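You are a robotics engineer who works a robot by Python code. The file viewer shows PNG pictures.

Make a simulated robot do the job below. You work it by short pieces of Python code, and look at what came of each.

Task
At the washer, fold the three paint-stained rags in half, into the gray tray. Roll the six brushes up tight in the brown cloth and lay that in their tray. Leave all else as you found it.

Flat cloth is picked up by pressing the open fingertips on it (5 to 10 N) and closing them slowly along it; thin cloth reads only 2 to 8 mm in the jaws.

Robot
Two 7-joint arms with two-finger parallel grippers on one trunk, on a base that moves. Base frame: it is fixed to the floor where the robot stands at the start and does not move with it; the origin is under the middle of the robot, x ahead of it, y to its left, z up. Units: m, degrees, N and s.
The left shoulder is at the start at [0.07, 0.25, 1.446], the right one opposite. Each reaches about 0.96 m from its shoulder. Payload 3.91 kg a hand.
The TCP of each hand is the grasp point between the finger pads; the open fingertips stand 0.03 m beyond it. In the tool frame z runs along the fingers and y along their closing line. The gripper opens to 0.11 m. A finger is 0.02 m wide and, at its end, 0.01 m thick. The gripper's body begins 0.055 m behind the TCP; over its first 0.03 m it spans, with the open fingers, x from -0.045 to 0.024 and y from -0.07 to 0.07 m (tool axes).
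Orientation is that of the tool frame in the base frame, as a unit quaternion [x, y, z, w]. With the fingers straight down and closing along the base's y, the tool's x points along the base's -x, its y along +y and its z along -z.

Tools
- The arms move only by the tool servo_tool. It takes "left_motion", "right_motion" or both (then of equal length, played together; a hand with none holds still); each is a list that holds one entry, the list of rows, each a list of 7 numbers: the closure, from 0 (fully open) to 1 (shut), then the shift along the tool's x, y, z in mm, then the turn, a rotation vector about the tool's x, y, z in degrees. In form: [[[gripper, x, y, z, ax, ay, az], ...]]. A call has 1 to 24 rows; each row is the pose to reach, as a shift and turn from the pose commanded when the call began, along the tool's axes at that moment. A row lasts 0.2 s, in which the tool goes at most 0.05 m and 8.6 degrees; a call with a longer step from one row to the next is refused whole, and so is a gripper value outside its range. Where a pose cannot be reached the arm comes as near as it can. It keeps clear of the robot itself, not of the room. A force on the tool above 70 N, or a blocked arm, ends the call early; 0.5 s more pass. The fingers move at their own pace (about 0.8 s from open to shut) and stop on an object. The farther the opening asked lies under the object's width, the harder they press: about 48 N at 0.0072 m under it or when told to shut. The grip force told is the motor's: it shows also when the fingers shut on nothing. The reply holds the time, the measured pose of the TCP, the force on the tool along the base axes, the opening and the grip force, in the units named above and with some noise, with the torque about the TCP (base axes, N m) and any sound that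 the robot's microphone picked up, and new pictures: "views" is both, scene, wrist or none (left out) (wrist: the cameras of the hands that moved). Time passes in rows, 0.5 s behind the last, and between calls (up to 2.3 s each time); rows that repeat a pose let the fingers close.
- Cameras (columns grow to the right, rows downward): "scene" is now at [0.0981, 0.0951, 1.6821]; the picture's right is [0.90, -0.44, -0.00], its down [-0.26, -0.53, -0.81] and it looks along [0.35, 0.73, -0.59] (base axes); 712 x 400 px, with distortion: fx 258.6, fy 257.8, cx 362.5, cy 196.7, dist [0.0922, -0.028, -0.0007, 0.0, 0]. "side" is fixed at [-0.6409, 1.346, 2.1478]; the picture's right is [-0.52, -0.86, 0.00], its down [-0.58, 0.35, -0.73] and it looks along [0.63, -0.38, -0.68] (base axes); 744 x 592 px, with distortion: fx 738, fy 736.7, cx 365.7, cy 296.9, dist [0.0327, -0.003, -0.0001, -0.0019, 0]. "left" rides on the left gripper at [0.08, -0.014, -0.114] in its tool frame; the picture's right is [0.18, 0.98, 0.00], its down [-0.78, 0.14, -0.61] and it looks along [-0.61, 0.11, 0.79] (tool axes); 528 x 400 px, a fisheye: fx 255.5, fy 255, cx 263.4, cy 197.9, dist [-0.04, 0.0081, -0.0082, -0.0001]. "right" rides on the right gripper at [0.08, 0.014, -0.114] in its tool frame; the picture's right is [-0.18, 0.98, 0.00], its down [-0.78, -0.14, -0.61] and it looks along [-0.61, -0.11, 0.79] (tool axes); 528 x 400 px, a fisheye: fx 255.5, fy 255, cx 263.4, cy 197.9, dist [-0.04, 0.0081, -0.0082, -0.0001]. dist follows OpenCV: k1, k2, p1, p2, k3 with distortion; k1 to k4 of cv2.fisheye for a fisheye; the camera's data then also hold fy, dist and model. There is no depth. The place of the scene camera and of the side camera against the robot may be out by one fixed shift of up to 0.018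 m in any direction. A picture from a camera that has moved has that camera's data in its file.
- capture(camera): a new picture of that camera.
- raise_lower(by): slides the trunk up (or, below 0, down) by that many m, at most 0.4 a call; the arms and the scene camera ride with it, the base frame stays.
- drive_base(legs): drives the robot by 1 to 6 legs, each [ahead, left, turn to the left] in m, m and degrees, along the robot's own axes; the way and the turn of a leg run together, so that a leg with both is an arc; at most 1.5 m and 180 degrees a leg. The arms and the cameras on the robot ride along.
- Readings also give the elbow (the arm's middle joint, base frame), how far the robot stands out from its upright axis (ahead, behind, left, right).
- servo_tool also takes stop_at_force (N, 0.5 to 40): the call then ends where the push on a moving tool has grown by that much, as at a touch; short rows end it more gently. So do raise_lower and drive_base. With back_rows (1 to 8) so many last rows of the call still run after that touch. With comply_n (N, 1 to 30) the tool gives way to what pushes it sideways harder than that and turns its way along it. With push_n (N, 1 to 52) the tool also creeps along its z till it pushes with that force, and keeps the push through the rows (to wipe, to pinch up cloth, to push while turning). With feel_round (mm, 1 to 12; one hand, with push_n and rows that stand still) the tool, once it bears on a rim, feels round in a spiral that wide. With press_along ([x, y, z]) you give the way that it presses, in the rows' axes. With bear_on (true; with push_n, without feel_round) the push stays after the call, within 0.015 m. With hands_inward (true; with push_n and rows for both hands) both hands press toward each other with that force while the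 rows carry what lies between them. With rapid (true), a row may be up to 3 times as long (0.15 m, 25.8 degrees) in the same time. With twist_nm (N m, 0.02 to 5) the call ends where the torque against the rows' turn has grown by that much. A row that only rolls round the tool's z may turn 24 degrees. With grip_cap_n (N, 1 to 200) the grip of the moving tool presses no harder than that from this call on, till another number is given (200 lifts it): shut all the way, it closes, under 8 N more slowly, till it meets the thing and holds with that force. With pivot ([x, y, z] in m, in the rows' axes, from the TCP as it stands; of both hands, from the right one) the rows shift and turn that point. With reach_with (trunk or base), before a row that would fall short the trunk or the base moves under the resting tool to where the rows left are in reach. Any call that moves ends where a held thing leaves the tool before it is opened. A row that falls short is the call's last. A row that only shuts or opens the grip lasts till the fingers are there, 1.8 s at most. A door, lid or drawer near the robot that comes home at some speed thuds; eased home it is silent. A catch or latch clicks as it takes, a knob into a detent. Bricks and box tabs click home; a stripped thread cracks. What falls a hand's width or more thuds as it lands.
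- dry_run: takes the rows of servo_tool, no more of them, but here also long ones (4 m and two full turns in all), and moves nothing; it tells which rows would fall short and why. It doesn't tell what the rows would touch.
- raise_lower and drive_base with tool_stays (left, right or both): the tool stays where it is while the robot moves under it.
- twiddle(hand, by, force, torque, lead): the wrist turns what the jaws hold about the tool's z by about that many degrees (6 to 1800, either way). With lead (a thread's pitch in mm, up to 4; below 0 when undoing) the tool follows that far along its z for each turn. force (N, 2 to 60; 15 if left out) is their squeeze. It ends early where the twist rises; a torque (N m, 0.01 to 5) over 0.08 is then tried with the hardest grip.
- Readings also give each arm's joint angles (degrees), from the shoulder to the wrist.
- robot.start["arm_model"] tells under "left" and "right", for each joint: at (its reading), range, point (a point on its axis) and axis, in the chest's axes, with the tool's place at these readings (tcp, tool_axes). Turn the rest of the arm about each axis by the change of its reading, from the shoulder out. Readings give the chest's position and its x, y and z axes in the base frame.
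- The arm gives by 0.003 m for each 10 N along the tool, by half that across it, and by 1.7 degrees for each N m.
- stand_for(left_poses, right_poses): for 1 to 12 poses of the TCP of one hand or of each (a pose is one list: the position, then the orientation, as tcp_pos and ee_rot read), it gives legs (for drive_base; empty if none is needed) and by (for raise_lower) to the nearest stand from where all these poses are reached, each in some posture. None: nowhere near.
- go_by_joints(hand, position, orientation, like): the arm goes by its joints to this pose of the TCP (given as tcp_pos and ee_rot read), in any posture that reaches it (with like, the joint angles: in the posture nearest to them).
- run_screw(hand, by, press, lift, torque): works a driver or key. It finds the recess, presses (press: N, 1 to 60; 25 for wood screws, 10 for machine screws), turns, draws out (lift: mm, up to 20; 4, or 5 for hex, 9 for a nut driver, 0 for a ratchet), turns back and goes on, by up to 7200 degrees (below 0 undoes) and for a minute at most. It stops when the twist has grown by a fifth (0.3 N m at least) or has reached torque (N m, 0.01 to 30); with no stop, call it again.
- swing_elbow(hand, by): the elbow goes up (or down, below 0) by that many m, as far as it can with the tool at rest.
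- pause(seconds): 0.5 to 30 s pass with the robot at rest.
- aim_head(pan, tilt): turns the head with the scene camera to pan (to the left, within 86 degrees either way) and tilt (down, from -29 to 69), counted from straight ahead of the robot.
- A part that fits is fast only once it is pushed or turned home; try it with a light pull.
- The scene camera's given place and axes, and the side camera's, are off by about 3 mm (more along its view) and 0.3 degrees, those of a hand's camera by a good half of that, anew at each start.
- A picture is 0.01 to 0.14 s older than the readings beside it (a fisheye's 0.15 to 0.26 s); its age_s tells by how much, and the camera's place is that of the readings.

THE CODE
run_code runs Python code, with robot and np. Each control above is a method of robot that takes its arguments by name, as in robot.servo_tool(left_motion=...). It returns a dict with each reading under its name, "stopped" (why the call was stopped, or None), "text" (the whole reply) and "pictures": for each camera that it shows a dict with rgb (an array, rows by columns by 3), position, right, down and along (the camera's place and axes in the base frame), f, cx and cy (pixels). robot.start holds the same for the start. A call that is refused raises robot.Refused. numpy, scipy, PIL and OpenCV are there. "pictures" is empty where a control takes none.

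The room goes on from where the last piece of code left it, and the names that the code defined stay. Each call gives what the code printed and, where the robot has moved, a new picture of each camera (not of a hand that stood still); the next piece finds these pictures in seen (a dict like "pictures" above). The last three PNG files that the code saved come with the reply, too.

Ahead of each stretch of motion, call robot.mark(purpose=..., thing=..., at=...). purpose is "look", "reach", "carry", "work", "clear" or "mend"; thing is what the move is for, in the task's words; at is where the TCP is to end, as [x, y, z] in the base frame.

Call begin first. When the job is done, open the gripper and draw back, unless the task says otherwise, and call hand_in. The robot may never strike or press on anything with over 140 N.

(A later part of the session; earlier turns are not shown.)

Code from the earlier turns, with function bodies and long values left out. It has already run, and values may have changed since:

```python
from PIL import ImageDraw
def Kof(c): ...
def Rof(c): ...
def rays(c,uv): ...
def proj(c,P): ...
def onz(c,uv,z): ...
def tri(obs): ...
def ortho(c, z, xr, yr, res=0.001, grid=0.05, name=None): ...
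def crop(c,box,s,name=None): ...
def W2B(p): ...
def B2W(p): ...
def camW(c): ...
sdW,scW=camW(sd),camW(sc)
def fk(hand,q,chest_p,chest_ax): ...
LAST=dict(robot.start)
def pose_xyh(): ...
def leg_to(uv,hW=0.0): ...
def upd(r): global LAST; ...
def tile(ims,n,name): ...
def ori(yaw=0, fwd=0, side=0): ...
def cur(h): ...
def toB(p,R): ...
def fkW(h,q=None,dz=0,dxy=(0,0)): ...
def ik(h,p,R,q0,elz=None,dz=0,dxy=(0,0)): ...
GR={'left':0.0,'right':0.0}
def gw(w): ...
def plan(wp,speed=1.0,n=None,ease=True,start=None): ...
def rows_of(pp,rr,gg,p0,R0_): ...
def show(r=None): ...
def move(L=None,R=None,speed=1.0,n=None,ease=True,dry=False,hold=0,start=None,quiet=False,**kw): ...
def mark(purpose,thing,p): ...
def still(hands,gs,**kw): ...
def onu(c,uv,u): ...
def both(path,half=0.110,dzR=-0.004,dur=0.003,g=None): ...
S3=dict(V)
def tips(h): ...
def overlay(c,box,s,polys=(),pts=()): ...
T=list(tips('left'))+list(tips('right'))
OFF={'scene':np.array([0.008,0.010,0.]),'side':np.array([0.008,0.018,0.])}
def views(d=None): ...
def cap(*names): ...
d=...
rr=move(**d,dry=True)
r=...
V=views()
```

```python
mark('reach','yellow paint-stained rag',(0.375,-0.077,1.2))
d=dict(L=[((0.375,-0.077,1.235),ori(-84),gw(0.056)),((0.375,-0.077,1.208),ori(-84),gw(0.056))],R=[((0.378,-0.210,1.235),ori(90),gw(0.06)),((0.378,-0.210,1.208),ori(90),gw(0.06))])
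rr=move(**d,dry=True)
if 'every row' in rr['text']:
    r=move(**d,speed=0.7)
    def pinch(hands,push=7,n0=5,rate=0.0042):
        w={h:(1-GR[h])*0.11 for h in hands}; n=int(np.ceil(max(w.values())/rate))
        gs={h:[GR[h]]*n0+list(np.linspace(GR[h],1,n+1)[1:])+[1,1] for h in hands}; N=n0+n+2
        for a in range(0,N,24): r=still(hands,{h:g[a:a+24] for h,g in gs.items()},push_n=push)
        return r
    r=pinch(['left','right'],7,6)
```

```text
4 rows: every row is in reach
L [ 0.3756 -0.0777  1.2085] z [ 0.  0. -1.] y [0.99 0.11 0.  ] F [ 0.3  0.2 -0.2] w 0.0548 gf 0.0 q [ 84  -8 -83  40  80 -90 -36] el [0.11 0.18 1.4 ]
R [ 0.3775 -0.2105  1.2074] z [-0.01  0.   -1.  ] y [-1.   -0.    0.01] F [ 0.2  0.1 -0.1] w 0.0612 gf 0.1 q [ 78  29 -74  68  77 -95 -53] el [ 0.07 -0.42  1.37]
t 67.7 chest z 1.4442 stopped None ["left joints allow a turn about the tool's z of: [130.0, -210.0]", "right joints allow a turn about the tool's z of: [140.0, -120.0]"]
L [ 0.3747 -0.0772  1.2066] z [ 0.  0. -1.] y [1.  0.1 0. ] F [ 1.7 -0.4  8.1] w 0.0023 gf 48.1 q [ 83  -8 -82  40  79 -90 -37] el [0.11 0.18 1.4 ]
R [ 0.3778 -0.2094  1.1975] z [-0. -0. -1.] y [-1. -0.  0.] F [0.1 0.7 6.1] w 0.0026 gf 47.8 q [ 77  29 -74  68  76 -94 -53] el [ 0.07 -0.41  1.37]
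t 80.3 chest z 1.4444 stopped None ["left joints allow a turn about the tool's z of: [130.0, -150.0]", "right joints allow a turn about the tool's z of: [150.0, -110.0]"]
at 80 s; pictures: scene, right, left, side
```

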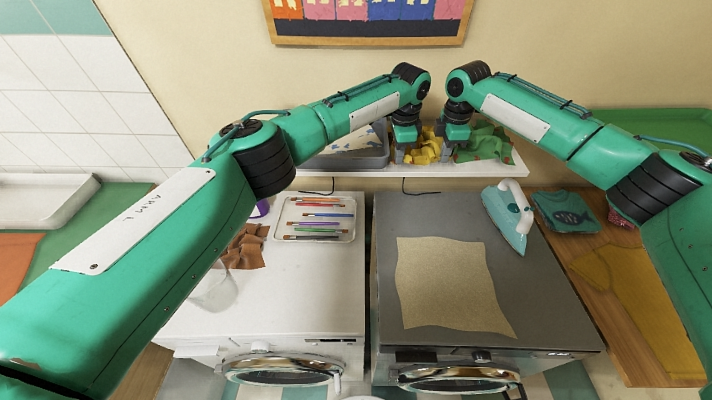

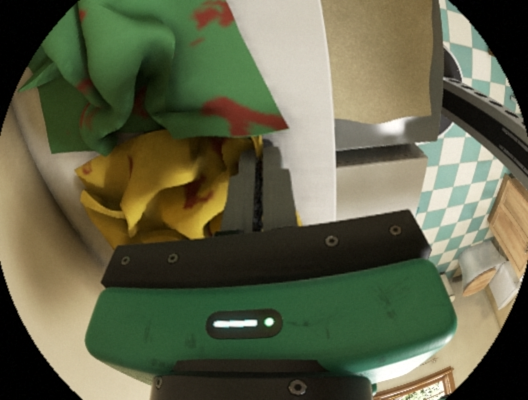

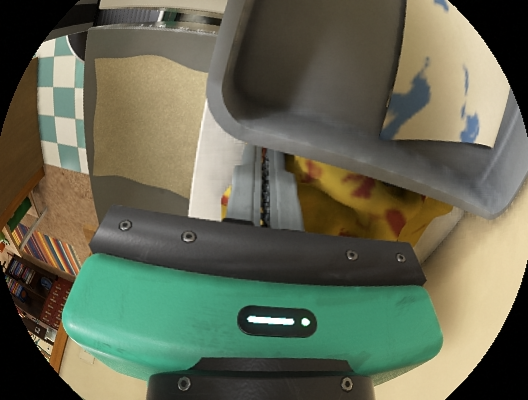

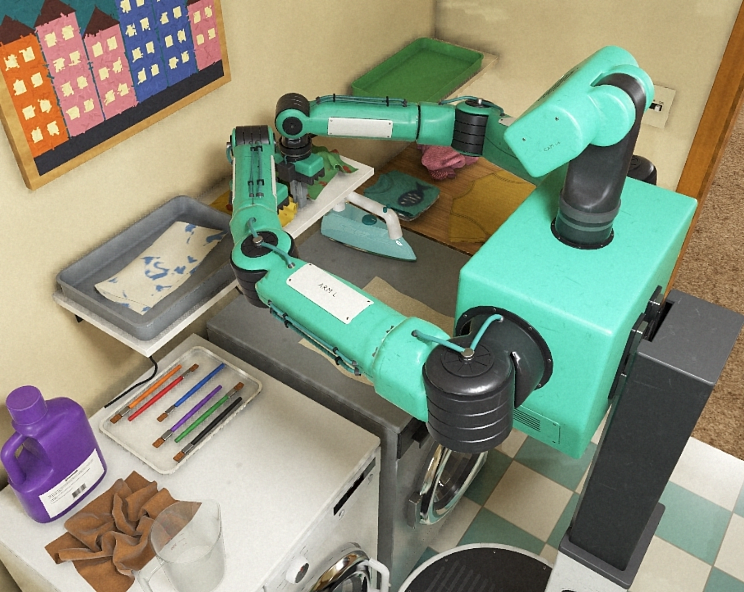

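```python
mark('carry','yellow paint-stained rag',(0.12,0.14,1.33))
d=dict(L=[((0.368,-0.075,1.29),ori(-86)),((0.31,-0.045,1.39),ori(-90)),((0.20,0.05,1.39),ori(-90)),((0.12,0.15,1.30),ori(-90))],
       R=[((0.370,-0.212,1.283),ori(90)),((0.31,-0.215,1.384),ori(90)),((0.20,-0.145,1.384),ori(90)),((0.12,-0.055,1.294),ori(90))])
rr=move(**d,dry=True)
if 'every row' in rr['text']: r=move(**d,speed=0.8)
```

```text
14 rows: every row is in reach
L [0.1174 0.1499 1.2961] z [-0.01 -0.   -1.  ] y [ 1.    0.01 -0.01] F [ 0.1 -5.1 -0.9] w 0.0023 gf 48.1 q [ 92  41 -85 121  94 -94  -9] el [0.03 0.51 1.46]
R [ 0.1185 -0.0525  1.2929] z [-0.    0.01 -1.  ] y [-1. -0.  0.] F [0.5 5.6 0.8] w 0.0026 gf 47.9 q [ 92  30 -86 116  94 -93  -4] el [ 0.07 -0.42  1.46]
t 84.0 chest z 1.4442 stopped None ["left joints allow a turn about the tool's z of: [160.0, -180.0]", "right joints allow a turn about the tool's z of: [180.0, -160.0]"]
at 84 s; pictures: scene, right, left, side
```

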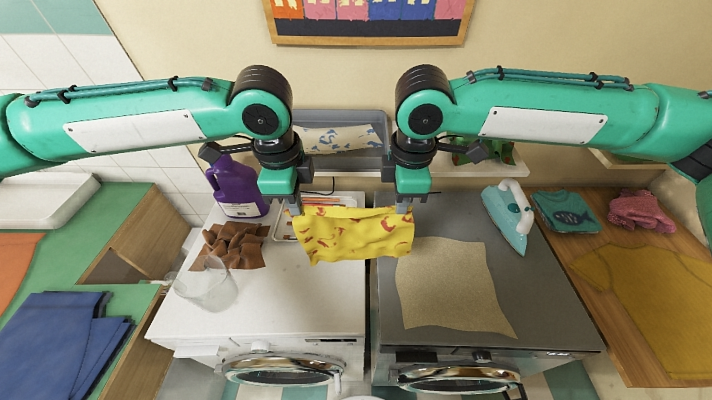

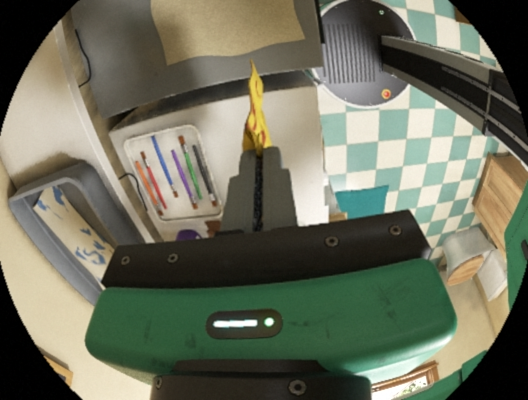

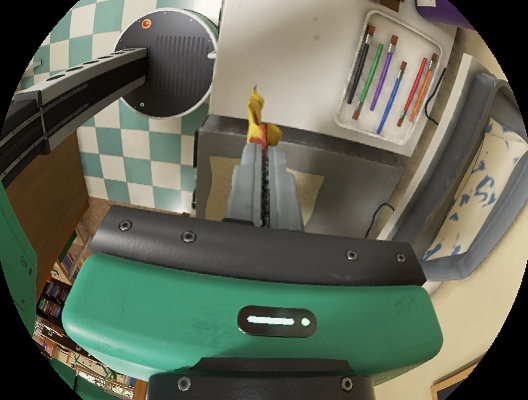

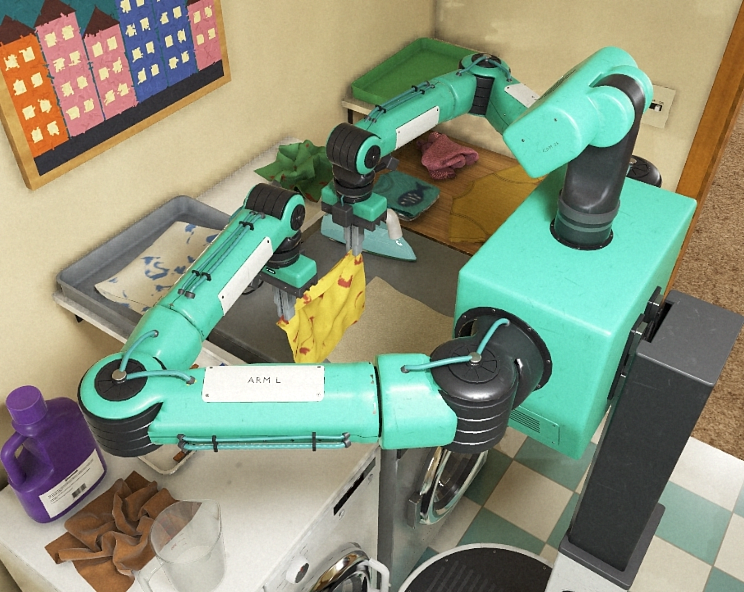

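```python
V=views()
print(onu(V['scene'],[(310,264),(410,255),(291,215),(413,213)],0.12)); print(onu(V['side'],[(297,363),(363,310),(279,322),(362,258)],0.12))
def both2(path,half,yl=-90,yr=90,g=None,dzL=0.003,dzR=-0.003,dur=0.0):
    return dict(L=[((u,v+half,z+dzL),ori(yl,f),g) for u,v,z,f in path],R=[((u+dur,v-half,z+dzR),ori(yr,f),g) for u,v,z,f in path])
mark('carry','yellow paint-stained rag',(0.262,0.258,0.893))
d=both2([(0.03,0.13,1.20,-5),(-0.03,0.16,1.11,-10),(-0.025,0.16,1.04,-10),(0.06,0.16,1.0,-6),(0.16,0.16,0.945,-2),(0.235,0.16,0.897,0)],half=0.099)
rr=move(**d,dry=True)
if 'every row' in rr['text']: r=move(**d,speed=0.7)
```

```text
[[ 0.12    0.1582  1.0409]
 [ 0.12   -0.0943  1.0872]
 [ 0.12    0.1654  1.2476]
 [ 0.12   -0.0779  1.2541]]
[[ 0.12    0.1331  1.128 ]
 [ 0.12   -0.0797  1.0951]
 [ 0.12    0.168   1.2638]
 [ 0.12   -0.0769  1.2363]]
17 rows: every row is in reach
L [0.2367 0.2585 0.9006] z [-0.01 -0.   -1.  ] y [ 1.   -0.   -0.01] F [-0.1 -2.7 -1. ] w 0.0023 gf 47.8 q [  62   36 -100   77   72  -60  -42] el [0.01 0.48 1.29]
R [0.2374 0.0573 0.8927] z [-0.   -0.01 -1.  ] y [-1.    0.01  0.  ] F [0.7 2.5 0.4] w 0.0026 gf 47.9 q [  63    1 -106   57   74  -63  -26] el [ 0.07 -0.23  1.26]
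t 89.5 chest z 1.445 stopped None ["left joints allow a turn about the tool's z of: [130.0, -220.0]", "right joints allow a turn about the tool's z of: [220.0, -140.0]"]
at 89 s; pictures: scene, right, left, side
```

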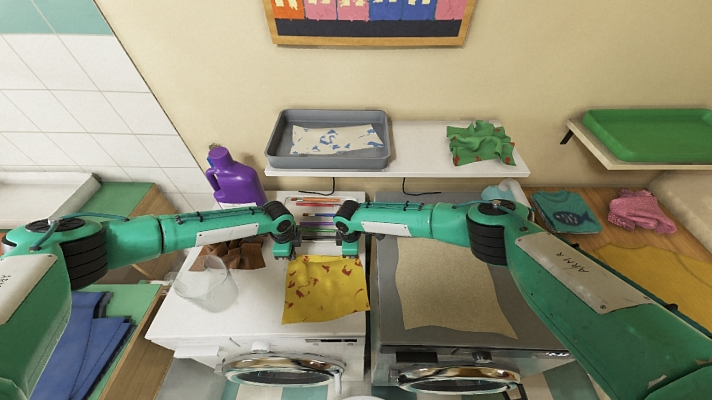

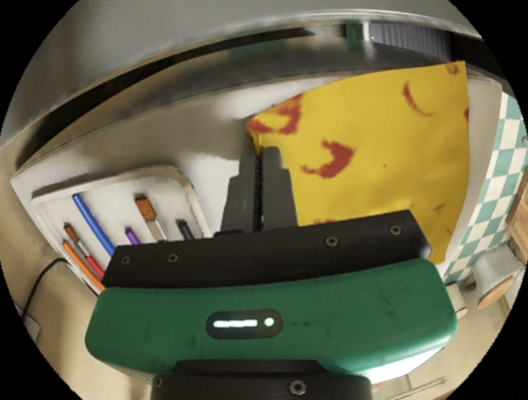

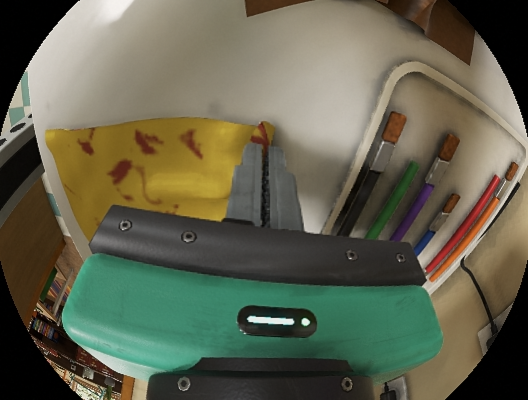

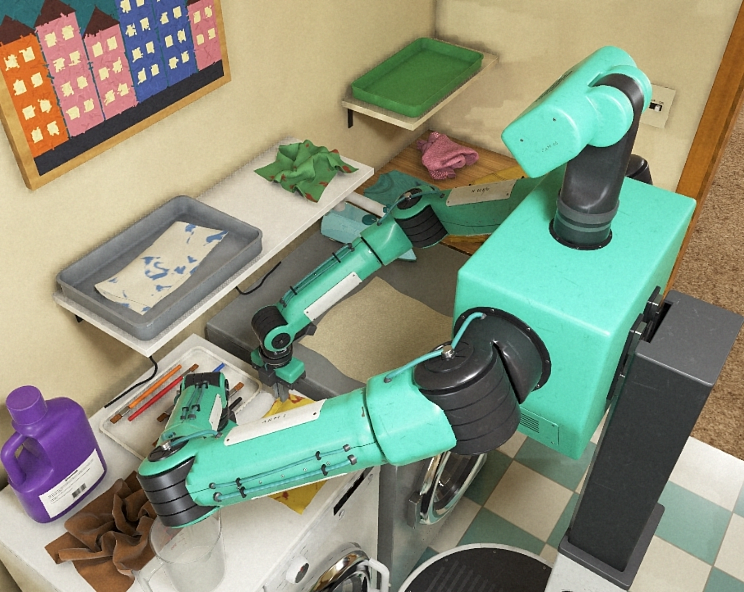

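```python
mark('clear','yellow paint-stained rag',(0.16,0.24,0.97))
r=move(**both2([(0.238,0.162,0.894,0)],half=0.099,g=gw(0.03)),n=3,quiet=True)
r=move(L=[((0.250,0.261,0.925),None,gw(0.04)),((0.23,0.255,0.97),None,gw(0.07)),((0.16,0.24,0.975),None,gw(0.10))],R=[((0.250,0.062,0.919),None,gw(0.04)),((0.23,0.06,0.964),None,gw(0.07)),((0.16,0.055,0.969),None,gw(0.10))],speed=0.7)
V=cap('scene','left','right')
tile([ortho(V['scene'],0.853,(-0.03,0.33),(-0.03,0.36),res=0.0007,grid=0.02),ortho(V['left'],0.856,(-0.03,0.33),(-0.03,0.36),res=0.0007,grid=0.02),ortho(V['right'],0.85,(-0.03,0.33),(-0.03,0.36),res=0.0007,grid=0.02)],3,'a.png')
```

```text
L [0.1596 0.2397 0.9753] z [ 0.01  0.   -1.  ] y [ 1.   -0.    0.01] F [ 0.2  0.2 -0.1] w 0.0998 gf 0.0 q [  66   45 -101  101   65  -67  -26] el [-0.02  0.53  1.32]
R [0.1593 0.0555 0.9692] z [ 0.01 -0.   -1.  ] y [-1.   -0.   -0.01] F [0.3 0.3 0.3] w 0.1001 gf 0.1 q [  69    9 -107   84   70  -69   -8] el [ 0.09 -0.28  1.3 ]
t 93.3 chest z 1.4449 stopped None ["left joints allow a turn about the tool's z of: [150.0, -210.0]", "right joints allow a turn about the tool's z of: [220.0, -160.0]"]
at 93 s; pictures: scene, right, left, side, a.png
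```

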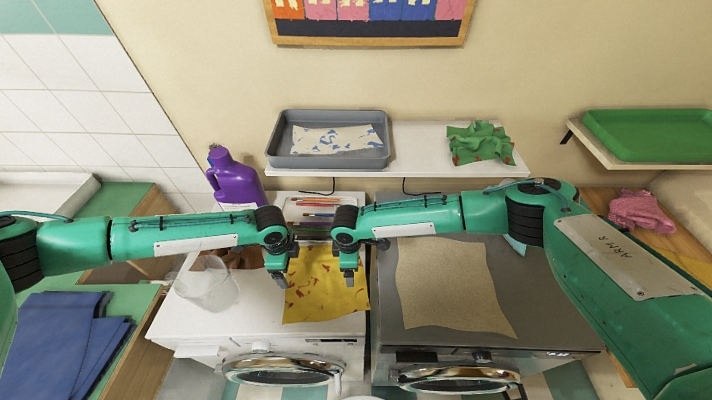

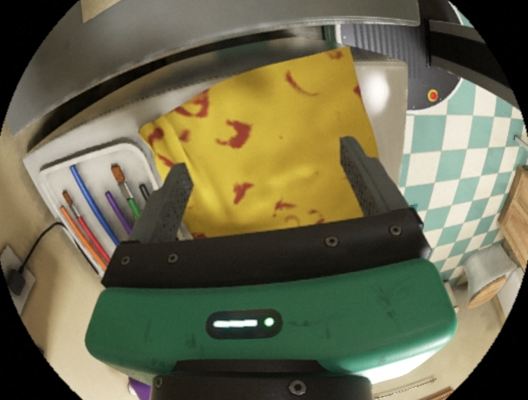

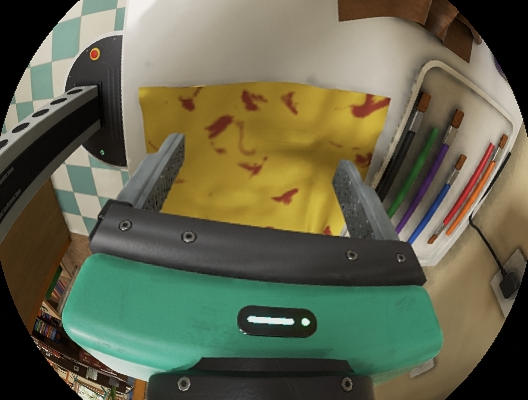

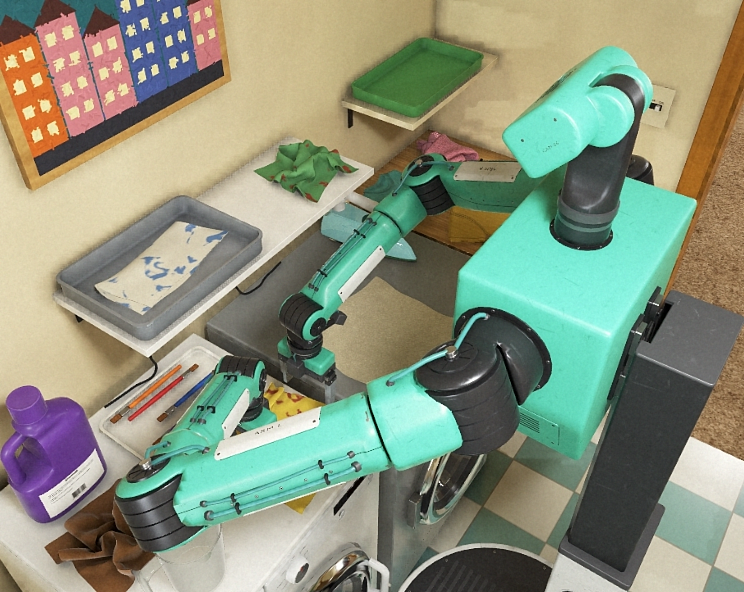

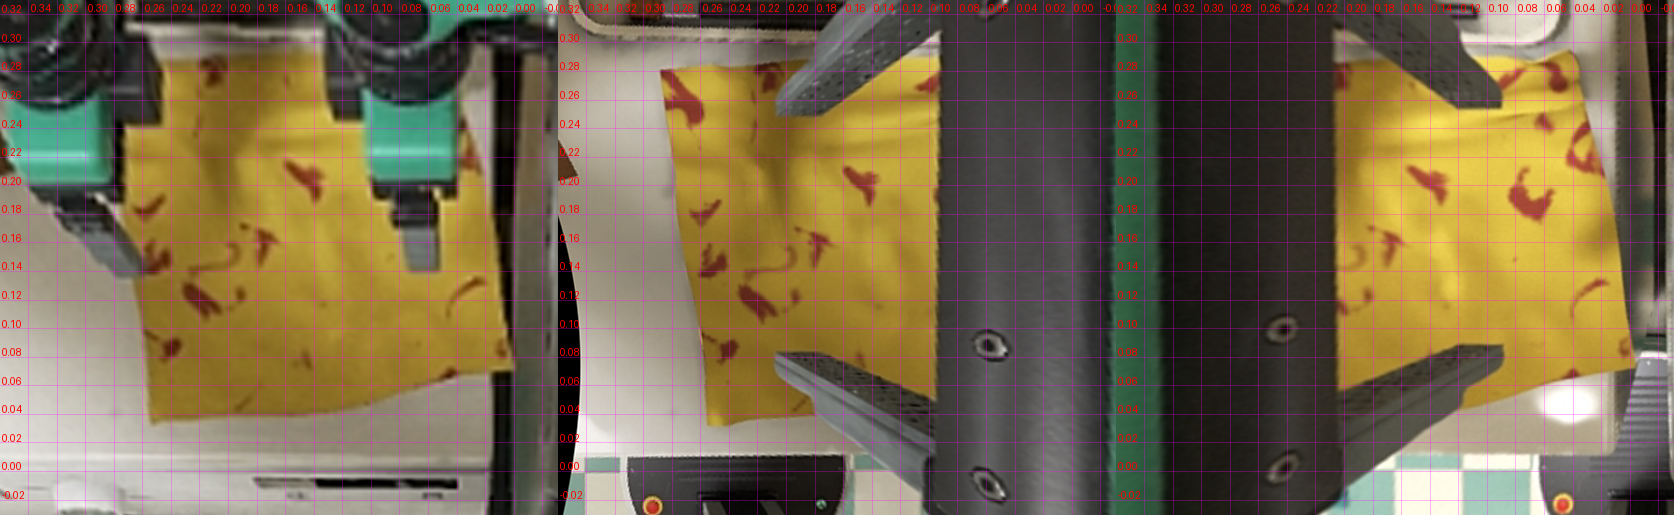

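```python
mark('reach','yellow paint-stained rag',(0.159,0.243,0.885))
r=move(L=[((0.159,0.243,0.92),ori(-82)),((0.159,0.243,0.890),ori(-82))],R=[((0.182,0.052,0.914),ori(98)),((0.183,0.052,0.884),ori(98))],speed=0.7,quiet=True)
def pinch(hands,push=8,n0=4,rate=0.0036,wend=0.012):
    w={h:(1-GR[h])*0.11 for h in hands}; n=int(np.ceil((max(w.values())-wend)/rate))
    gs={h:[GR[h]]*n0+list(np.linspace(GR[h],gw(wend),n+1)[1:])+[1] for h in hands}; N=n0+n+1
    k=int(np.ceil(N/24)); cuts=np.linspace(0,N,k+1).round().astype(int)
    for a,b in zip(cuts[:-1],cuts[1:]): r=still(hands,{h:g[a:b] for h,g in gs.items()},push_n=push)
    return r
mark('work','yellow paint-stained rag',(0.159,0.243,0.885))
r=pinch(['left','right'],9,4)
```

```text
L [0.1593 0.2417 0.8841] z [ 0. -0. -1.] y [0.99 0.14 0.  ] F [0.2 0.7 9.2] w 0.0609 gf 0.1 q [  58   40 -102   89   62  -59  -22] el [-0.02  0.5   1.27]
R [0.1824 0.0521 0.8785] z [ 0.  0. -1.] y [-0.99 -0.14 -0.  ] F [-1.2  0.2  9.1] w 0.0609 gf 0.4 q [  62    5 -109   68   70  -61  -25] el [ 0.07 -0.25  1.25]
t 98.2 chest z 1.4439 stopped None ["left joints allow a turn about the tool's z of: [160.0, -260.0]", "right joints allow a turn about the tool's z of: [230.0, -140.0]"]
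L [0.159  0.2413 0.884 ] z [ 0.  0. -1.] y [0.99 0.14 0.  ] F [-0.5  0.   9.2] w 0.0032 gf 11.4 q [  58   40 -102   89   62  -60  -22] el [-0.02  0.5   1.27]
R [0.1831 0.0526 0.8784] z [-0.  0. -1.] y [-0.99 -0.14  0.  ] F [0.2 0.7 9. ] w 0.0029 gf 12.6 q [  62    4 -109   67   70  -61  -26] el [ 0.07 -0.25  1.25]
t 109.0 chest z 1.4439 stopped None ["left joints allow a turn about the tool's z of: [160.0, -260.0]", "right joints allow a turn about the tool's z of: [230.0, -140.0]"]
at 109 s; pictures: scene, right, left, side
```

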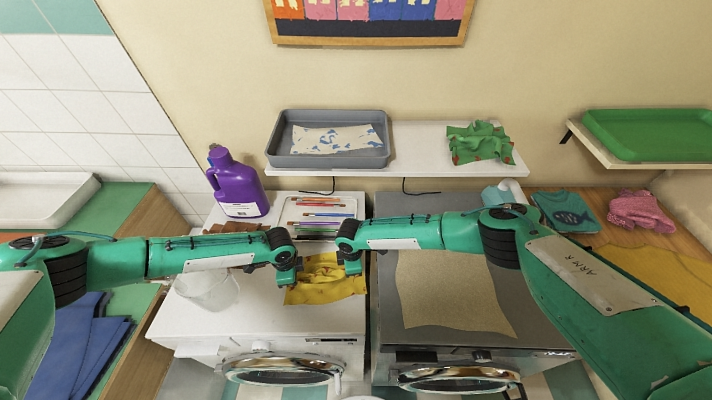

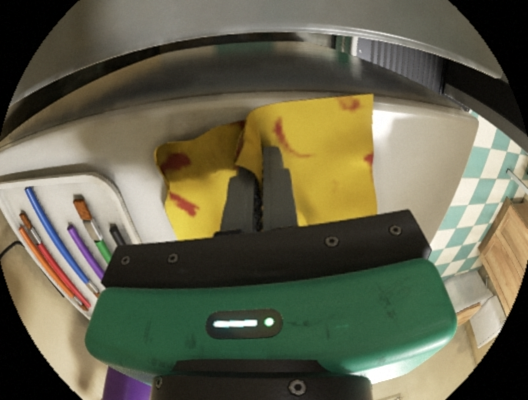

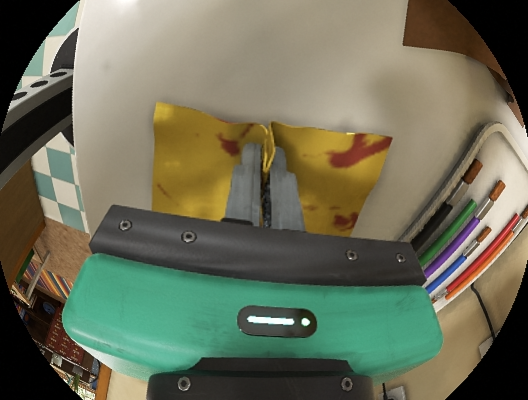

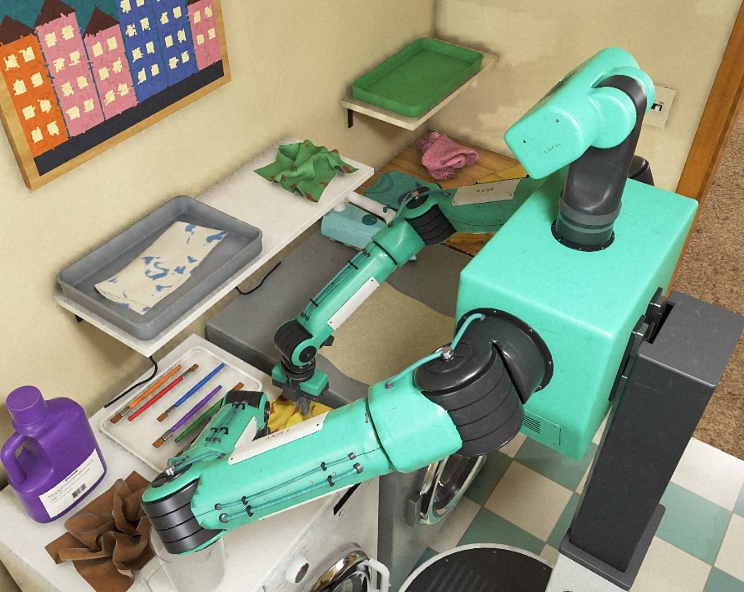

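```python
mark('carry','yellow paint-stained rag',(0.475,0.21,1.22))
d=dict(L=[((0.159,0.241,0.96),ori(-83)),((0.17,0.225,1.10),ori(-87,3)),((0.20,0.21,1.25),ori(-90,10)),((0.255,0.208,1.295),ori(-90,12))],
       R=[((0.181,0.051,0.954),ori(97)),((0.18,0.034,1.094),ori(93,3)),((0.202,0.019,1.244),ori(90,10)),((0.257,0.017,1.289),ori(90,12))])
rr=move(**d,dry=True)
if 'every row' in rr['text']: r=move(**d,speed=0.8)
V=cap('scene','side','left','right')
tile([crop(V['scene'],(260,120,420,220),4.5),crop(V['side'],(160,220,320,360),4),crop(V['right'],(190,40,340,180),4),crop(V['left'],(190,40,340,180),4)],2,'a.png')
```

```text
12 rows: every row is in reach
L [0.2555 0.2106 1.2911] z [ 0.2  -0.   -0.98] y [0.98 0.   0.2 ] F [ 0.3  0.2 -0.7] w 0.0029 gf 10.9 q [ 92  44 -87 105  82 -88 -29] el [0.02 0.52 1.45]
R [0.2562 0.0172 1.2843] z [ 0.21 -0.   -0.98] y [-0.98  0.   -0.21] F [ 0.2  0.5 -0.1] w 0.0026 gf 12.0 q [ 95  17 -92  94  83 -86 -13] el [ 0.1  -0.34  1.48]
t 113.0 chest z 1.444 stopped None ["left joints allow a turn about the tool's z of: [140.0, -200.0]", "right joints allow a turn about the tool's z of: [190.0, -150.0]"]
at 113 s; pictures: scene, right, left, side, a.png
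```

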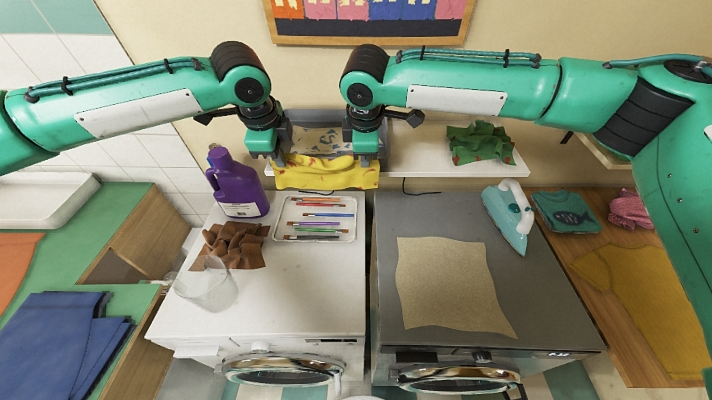

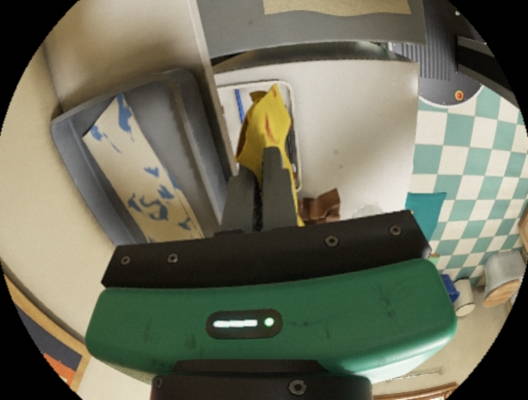

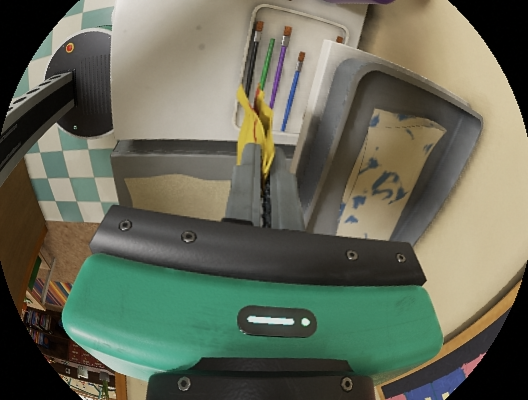

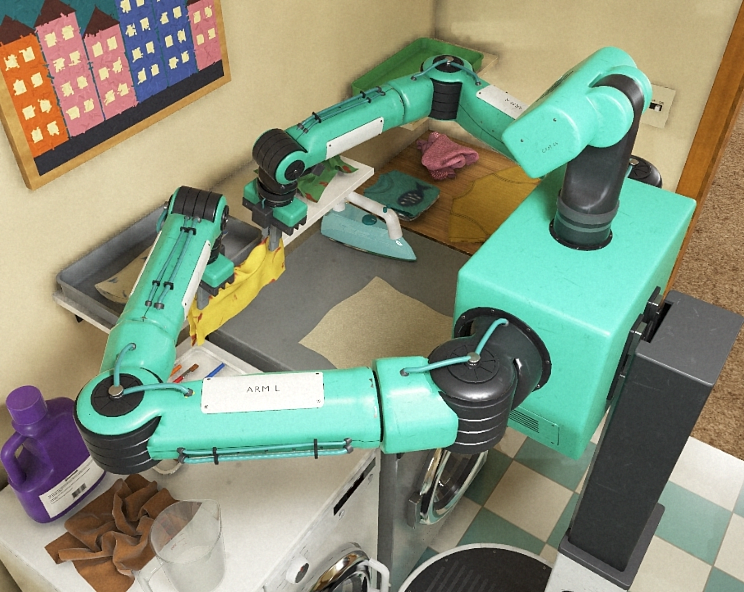

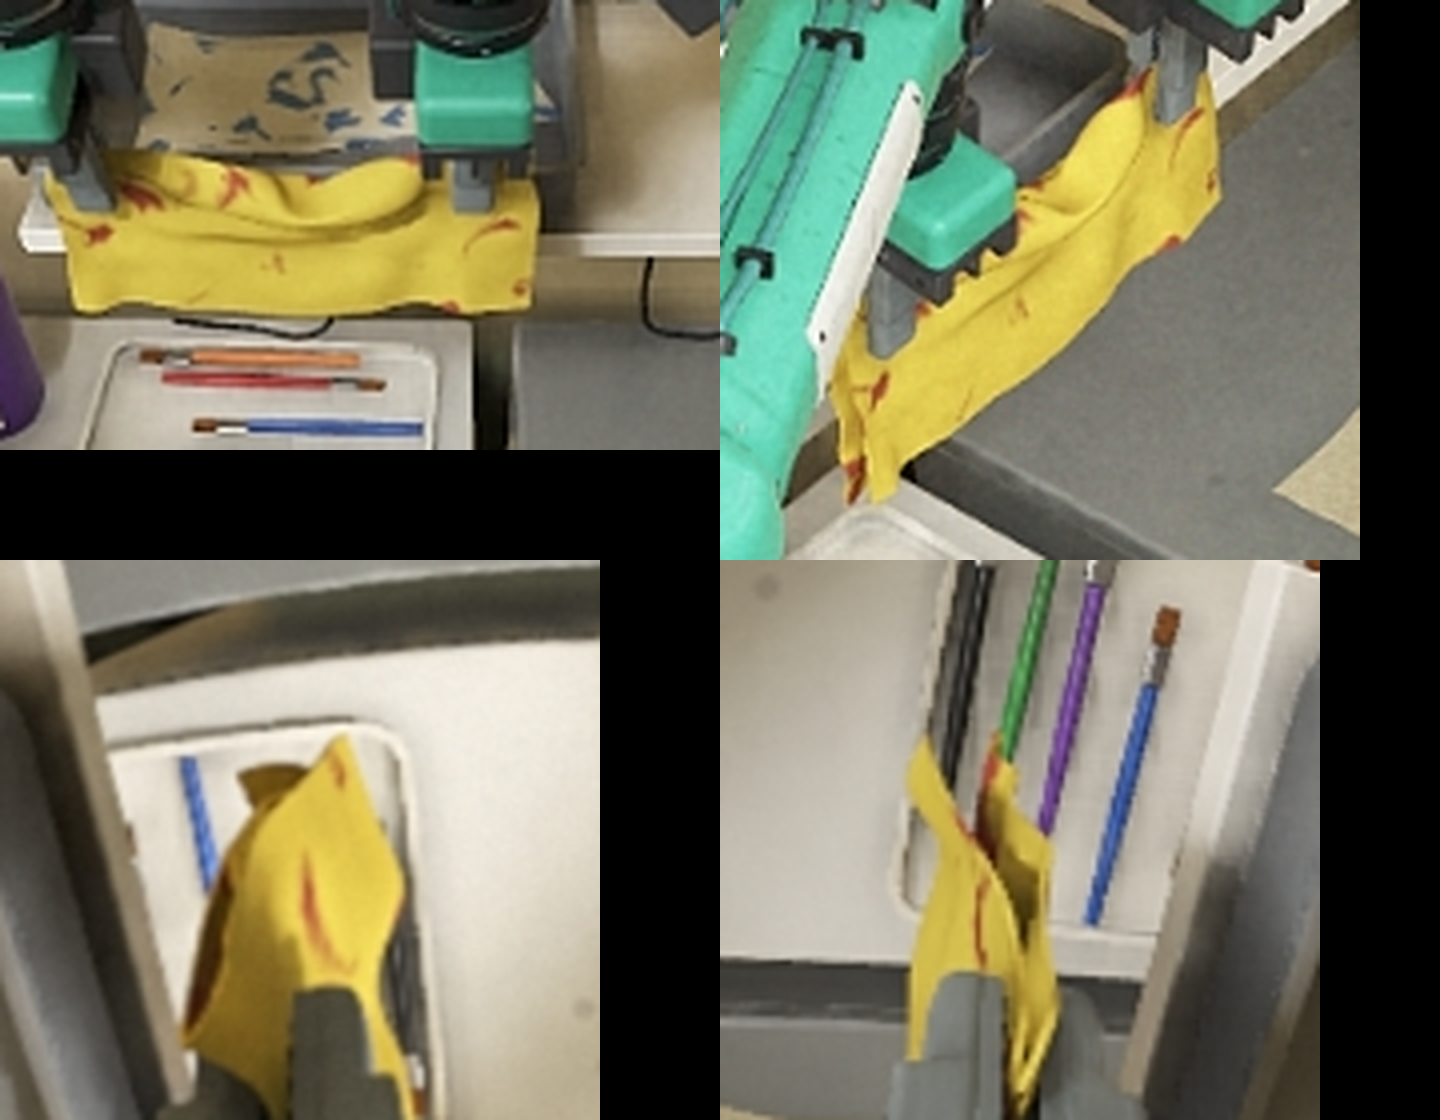

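```python
mark('carry','yellow paint-stained rag',(0.472,0.215,1.22))
d=both2([(0.315,0.116,1.275,12),(0.375,0.116,1.262,12),(0.435,0.116,1.245,13),(0.472,0.116,1.216,14)],half=0.0985,dzL=0.004,dzR=-0.003,dur=0.003)
rr=move(**d,dry=True)
if 'every row' in rr['text']: r=move(**d,speed=0.45)
V=cap('scene','side','left','right')
tile([crop(V['scene'],(260,100,400,180),5.2),crop(V['side'],(50,180,260,340),3.6),crop(V['right'],(170,40,420,240),3),crop(V['left'],(100,40,350,240),3)],2,'a.png')
```

```text
7 rows: every row is in reach
L [0.4723 0.2144 1.2208] z [ 0.25 -0.   -0.97] y [ 0.97 -0.    0.25] F [ 0.6 -0.1  1.2] w 0.0032 gf 11.5 q [ 86  22 -87  53  78 -77 -58] el [0.09 0.39 1.42]
R [0.4749 0.0178 1.2134] z [ 0.24 -0.   -0.97] y [-0.97 -0.   -0.24] F [-0.1  0.4  0.4] w 0.0026 gf 11.9 q [ 87  -5 -91  31  81 -76 -53] el [ 0.11 -0.18  1.42]
t 117.3 chest z 1.4449 stopped None ["left joints allow a turn about the tool's z of: [110.0, -230.0]", "right joints allow a turn about the tool's z of: [220.0, -110.0]"]
at 117 s; pictures: scene, right, left, side, a.png
```

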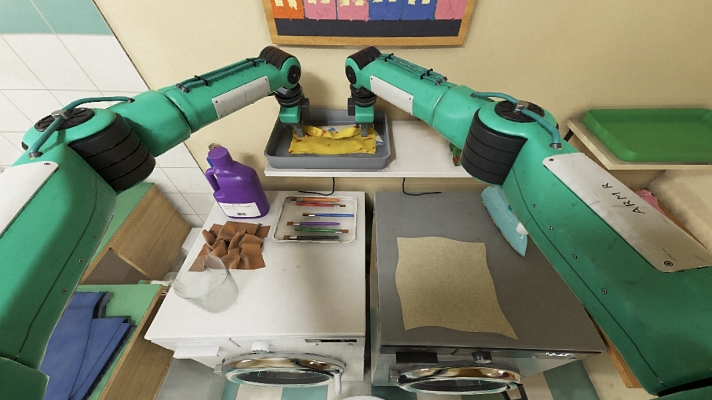

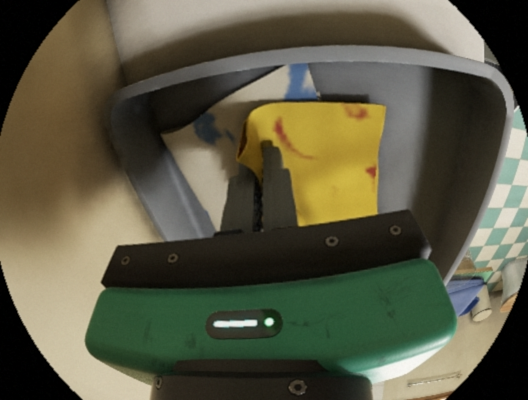

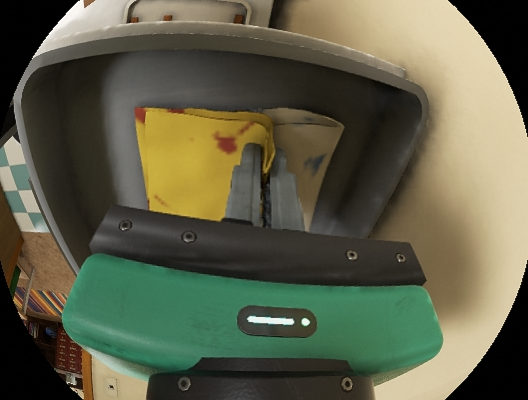

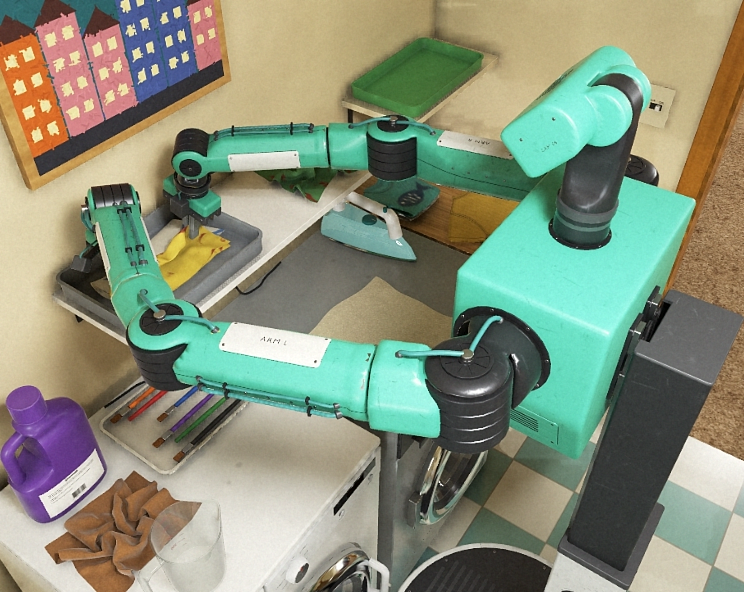

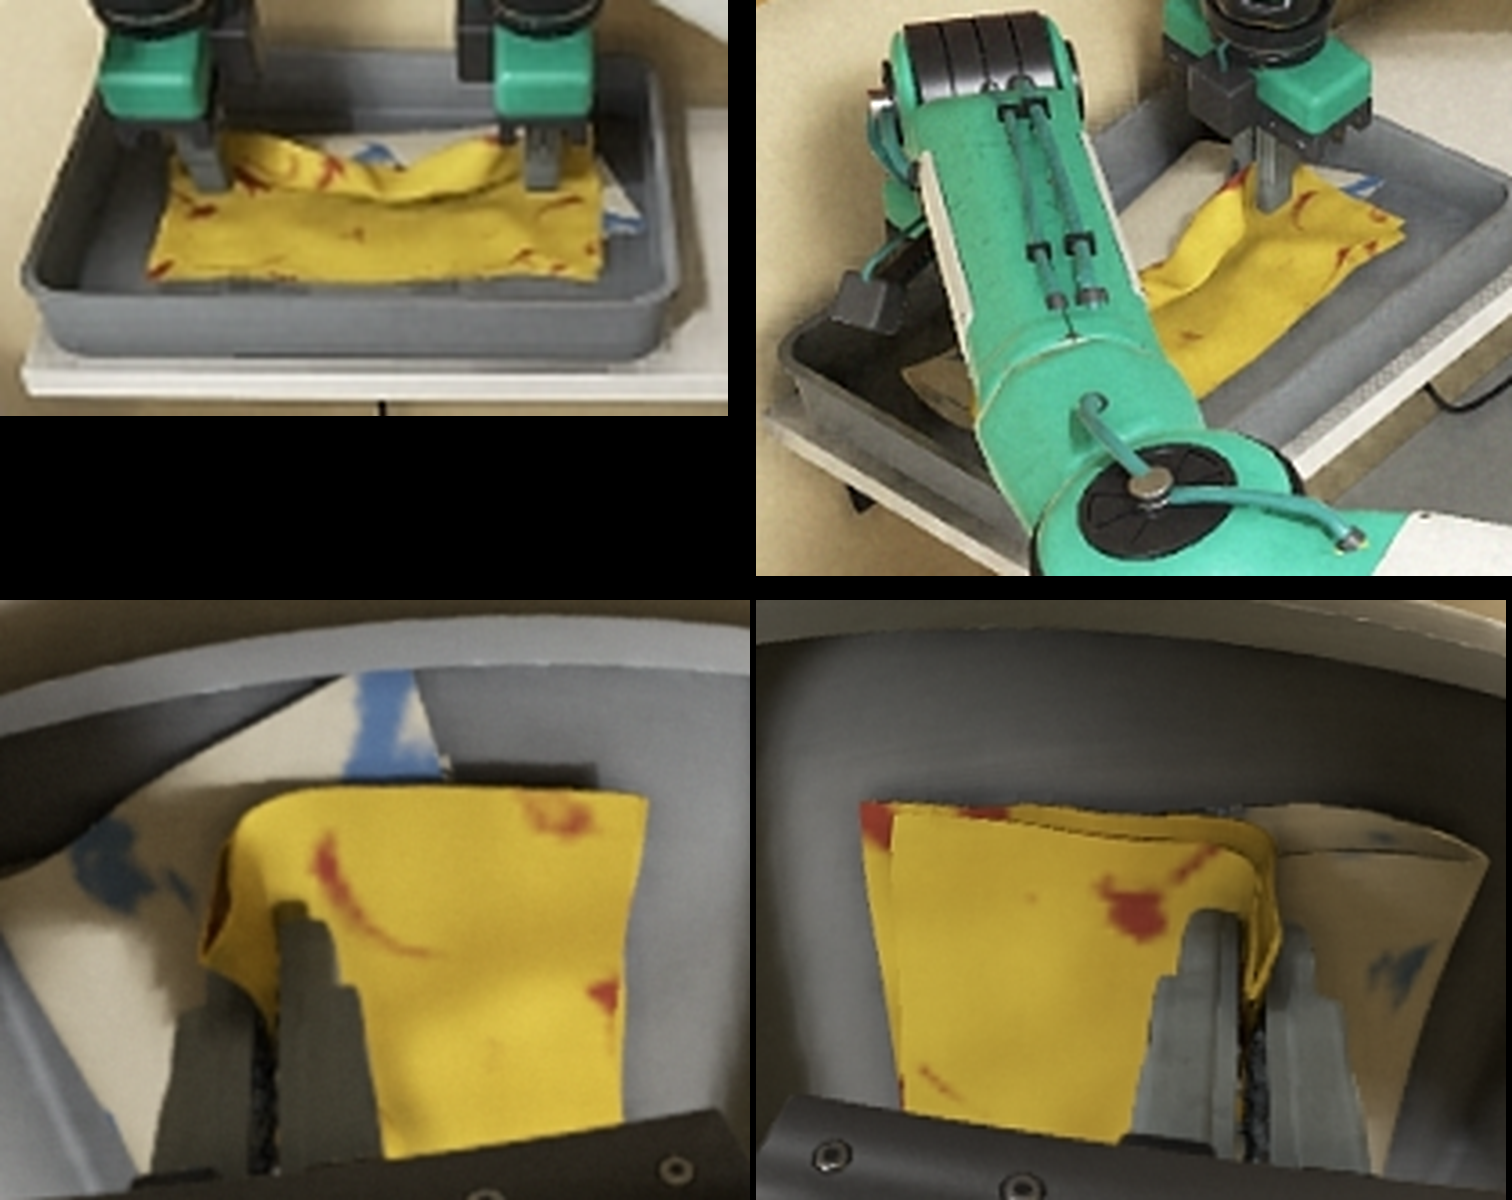

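```python
mark('clear','yellow paint-stained rag',(0.35,0.0,1.33))
r=move(**both2([(0.473,0.116,1.218,14)],half=0.0985,dzL=0.004,dzR=-0.003,dur=0.003,g=gw(0.03)),n=3,quiet=True)
r=move(L=[((0.492,0.2145,1.236),ori(-90,17)),((0.497,0.2145,1.262),ori(-90,18)),((0.47,0.205,1.31),ori(-90,16)),((0.36,0.12,1.345),ori(-88,6),gw(0.056))],R=[((0.495,0.0175,1.229),ori(90,17)),((0.500,0.0175,1.255),ori(90,18)),((0.47,0.005,1.305),ori(90,16)),((0.36,-0.10,1.34),ori(90,6),gw(0.056))],speed=0.6)
V=cap('scene','side','left','right')
tile([crop(V['scene'],(260,100,400,180),5.2),crop(V['side'],(50,180,260,340),3.6),ortho(V['left'],1.183,(0.3,0.58),(-0.08,0.3),res=0.0005),ortho(V['right'],1.172,(0.3,0.58),(-0.45,-0.1),res=0.0005,grid=0.02)],2,'a.png')
```

```text
L [0.3597 0.1193 1.345 ] z [ 0.11  0.   -0.99] y [0.99 0.04 0.11] F [ 0.1  0.1 -0.5] w 0.0548 gf 0.0 q [ 95  22 -84  74  87 -95 -37] el [0.09 0.39 1.48]
R [ 0.3593 -0.1014  1.3397] z [ 0.11  0.   -0.99] y [-0.99 -0.   -0.11] F [ 0.1  0.2 -0.2] w 0.0548 gf 0.1 q [ 97  24 -89  75  90 -91 -39] el [ 0.09 -0.38  1.49]
t 122.3 chest z 1.4465 stopped None ["left joints allow a turn about the tool's z of: [130.0, -210.0]", "right joints allow a turn about the tool's z of: [210.0, -130.0]"]
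at 122 s; pictures: scene, right, left, side, a.png
```

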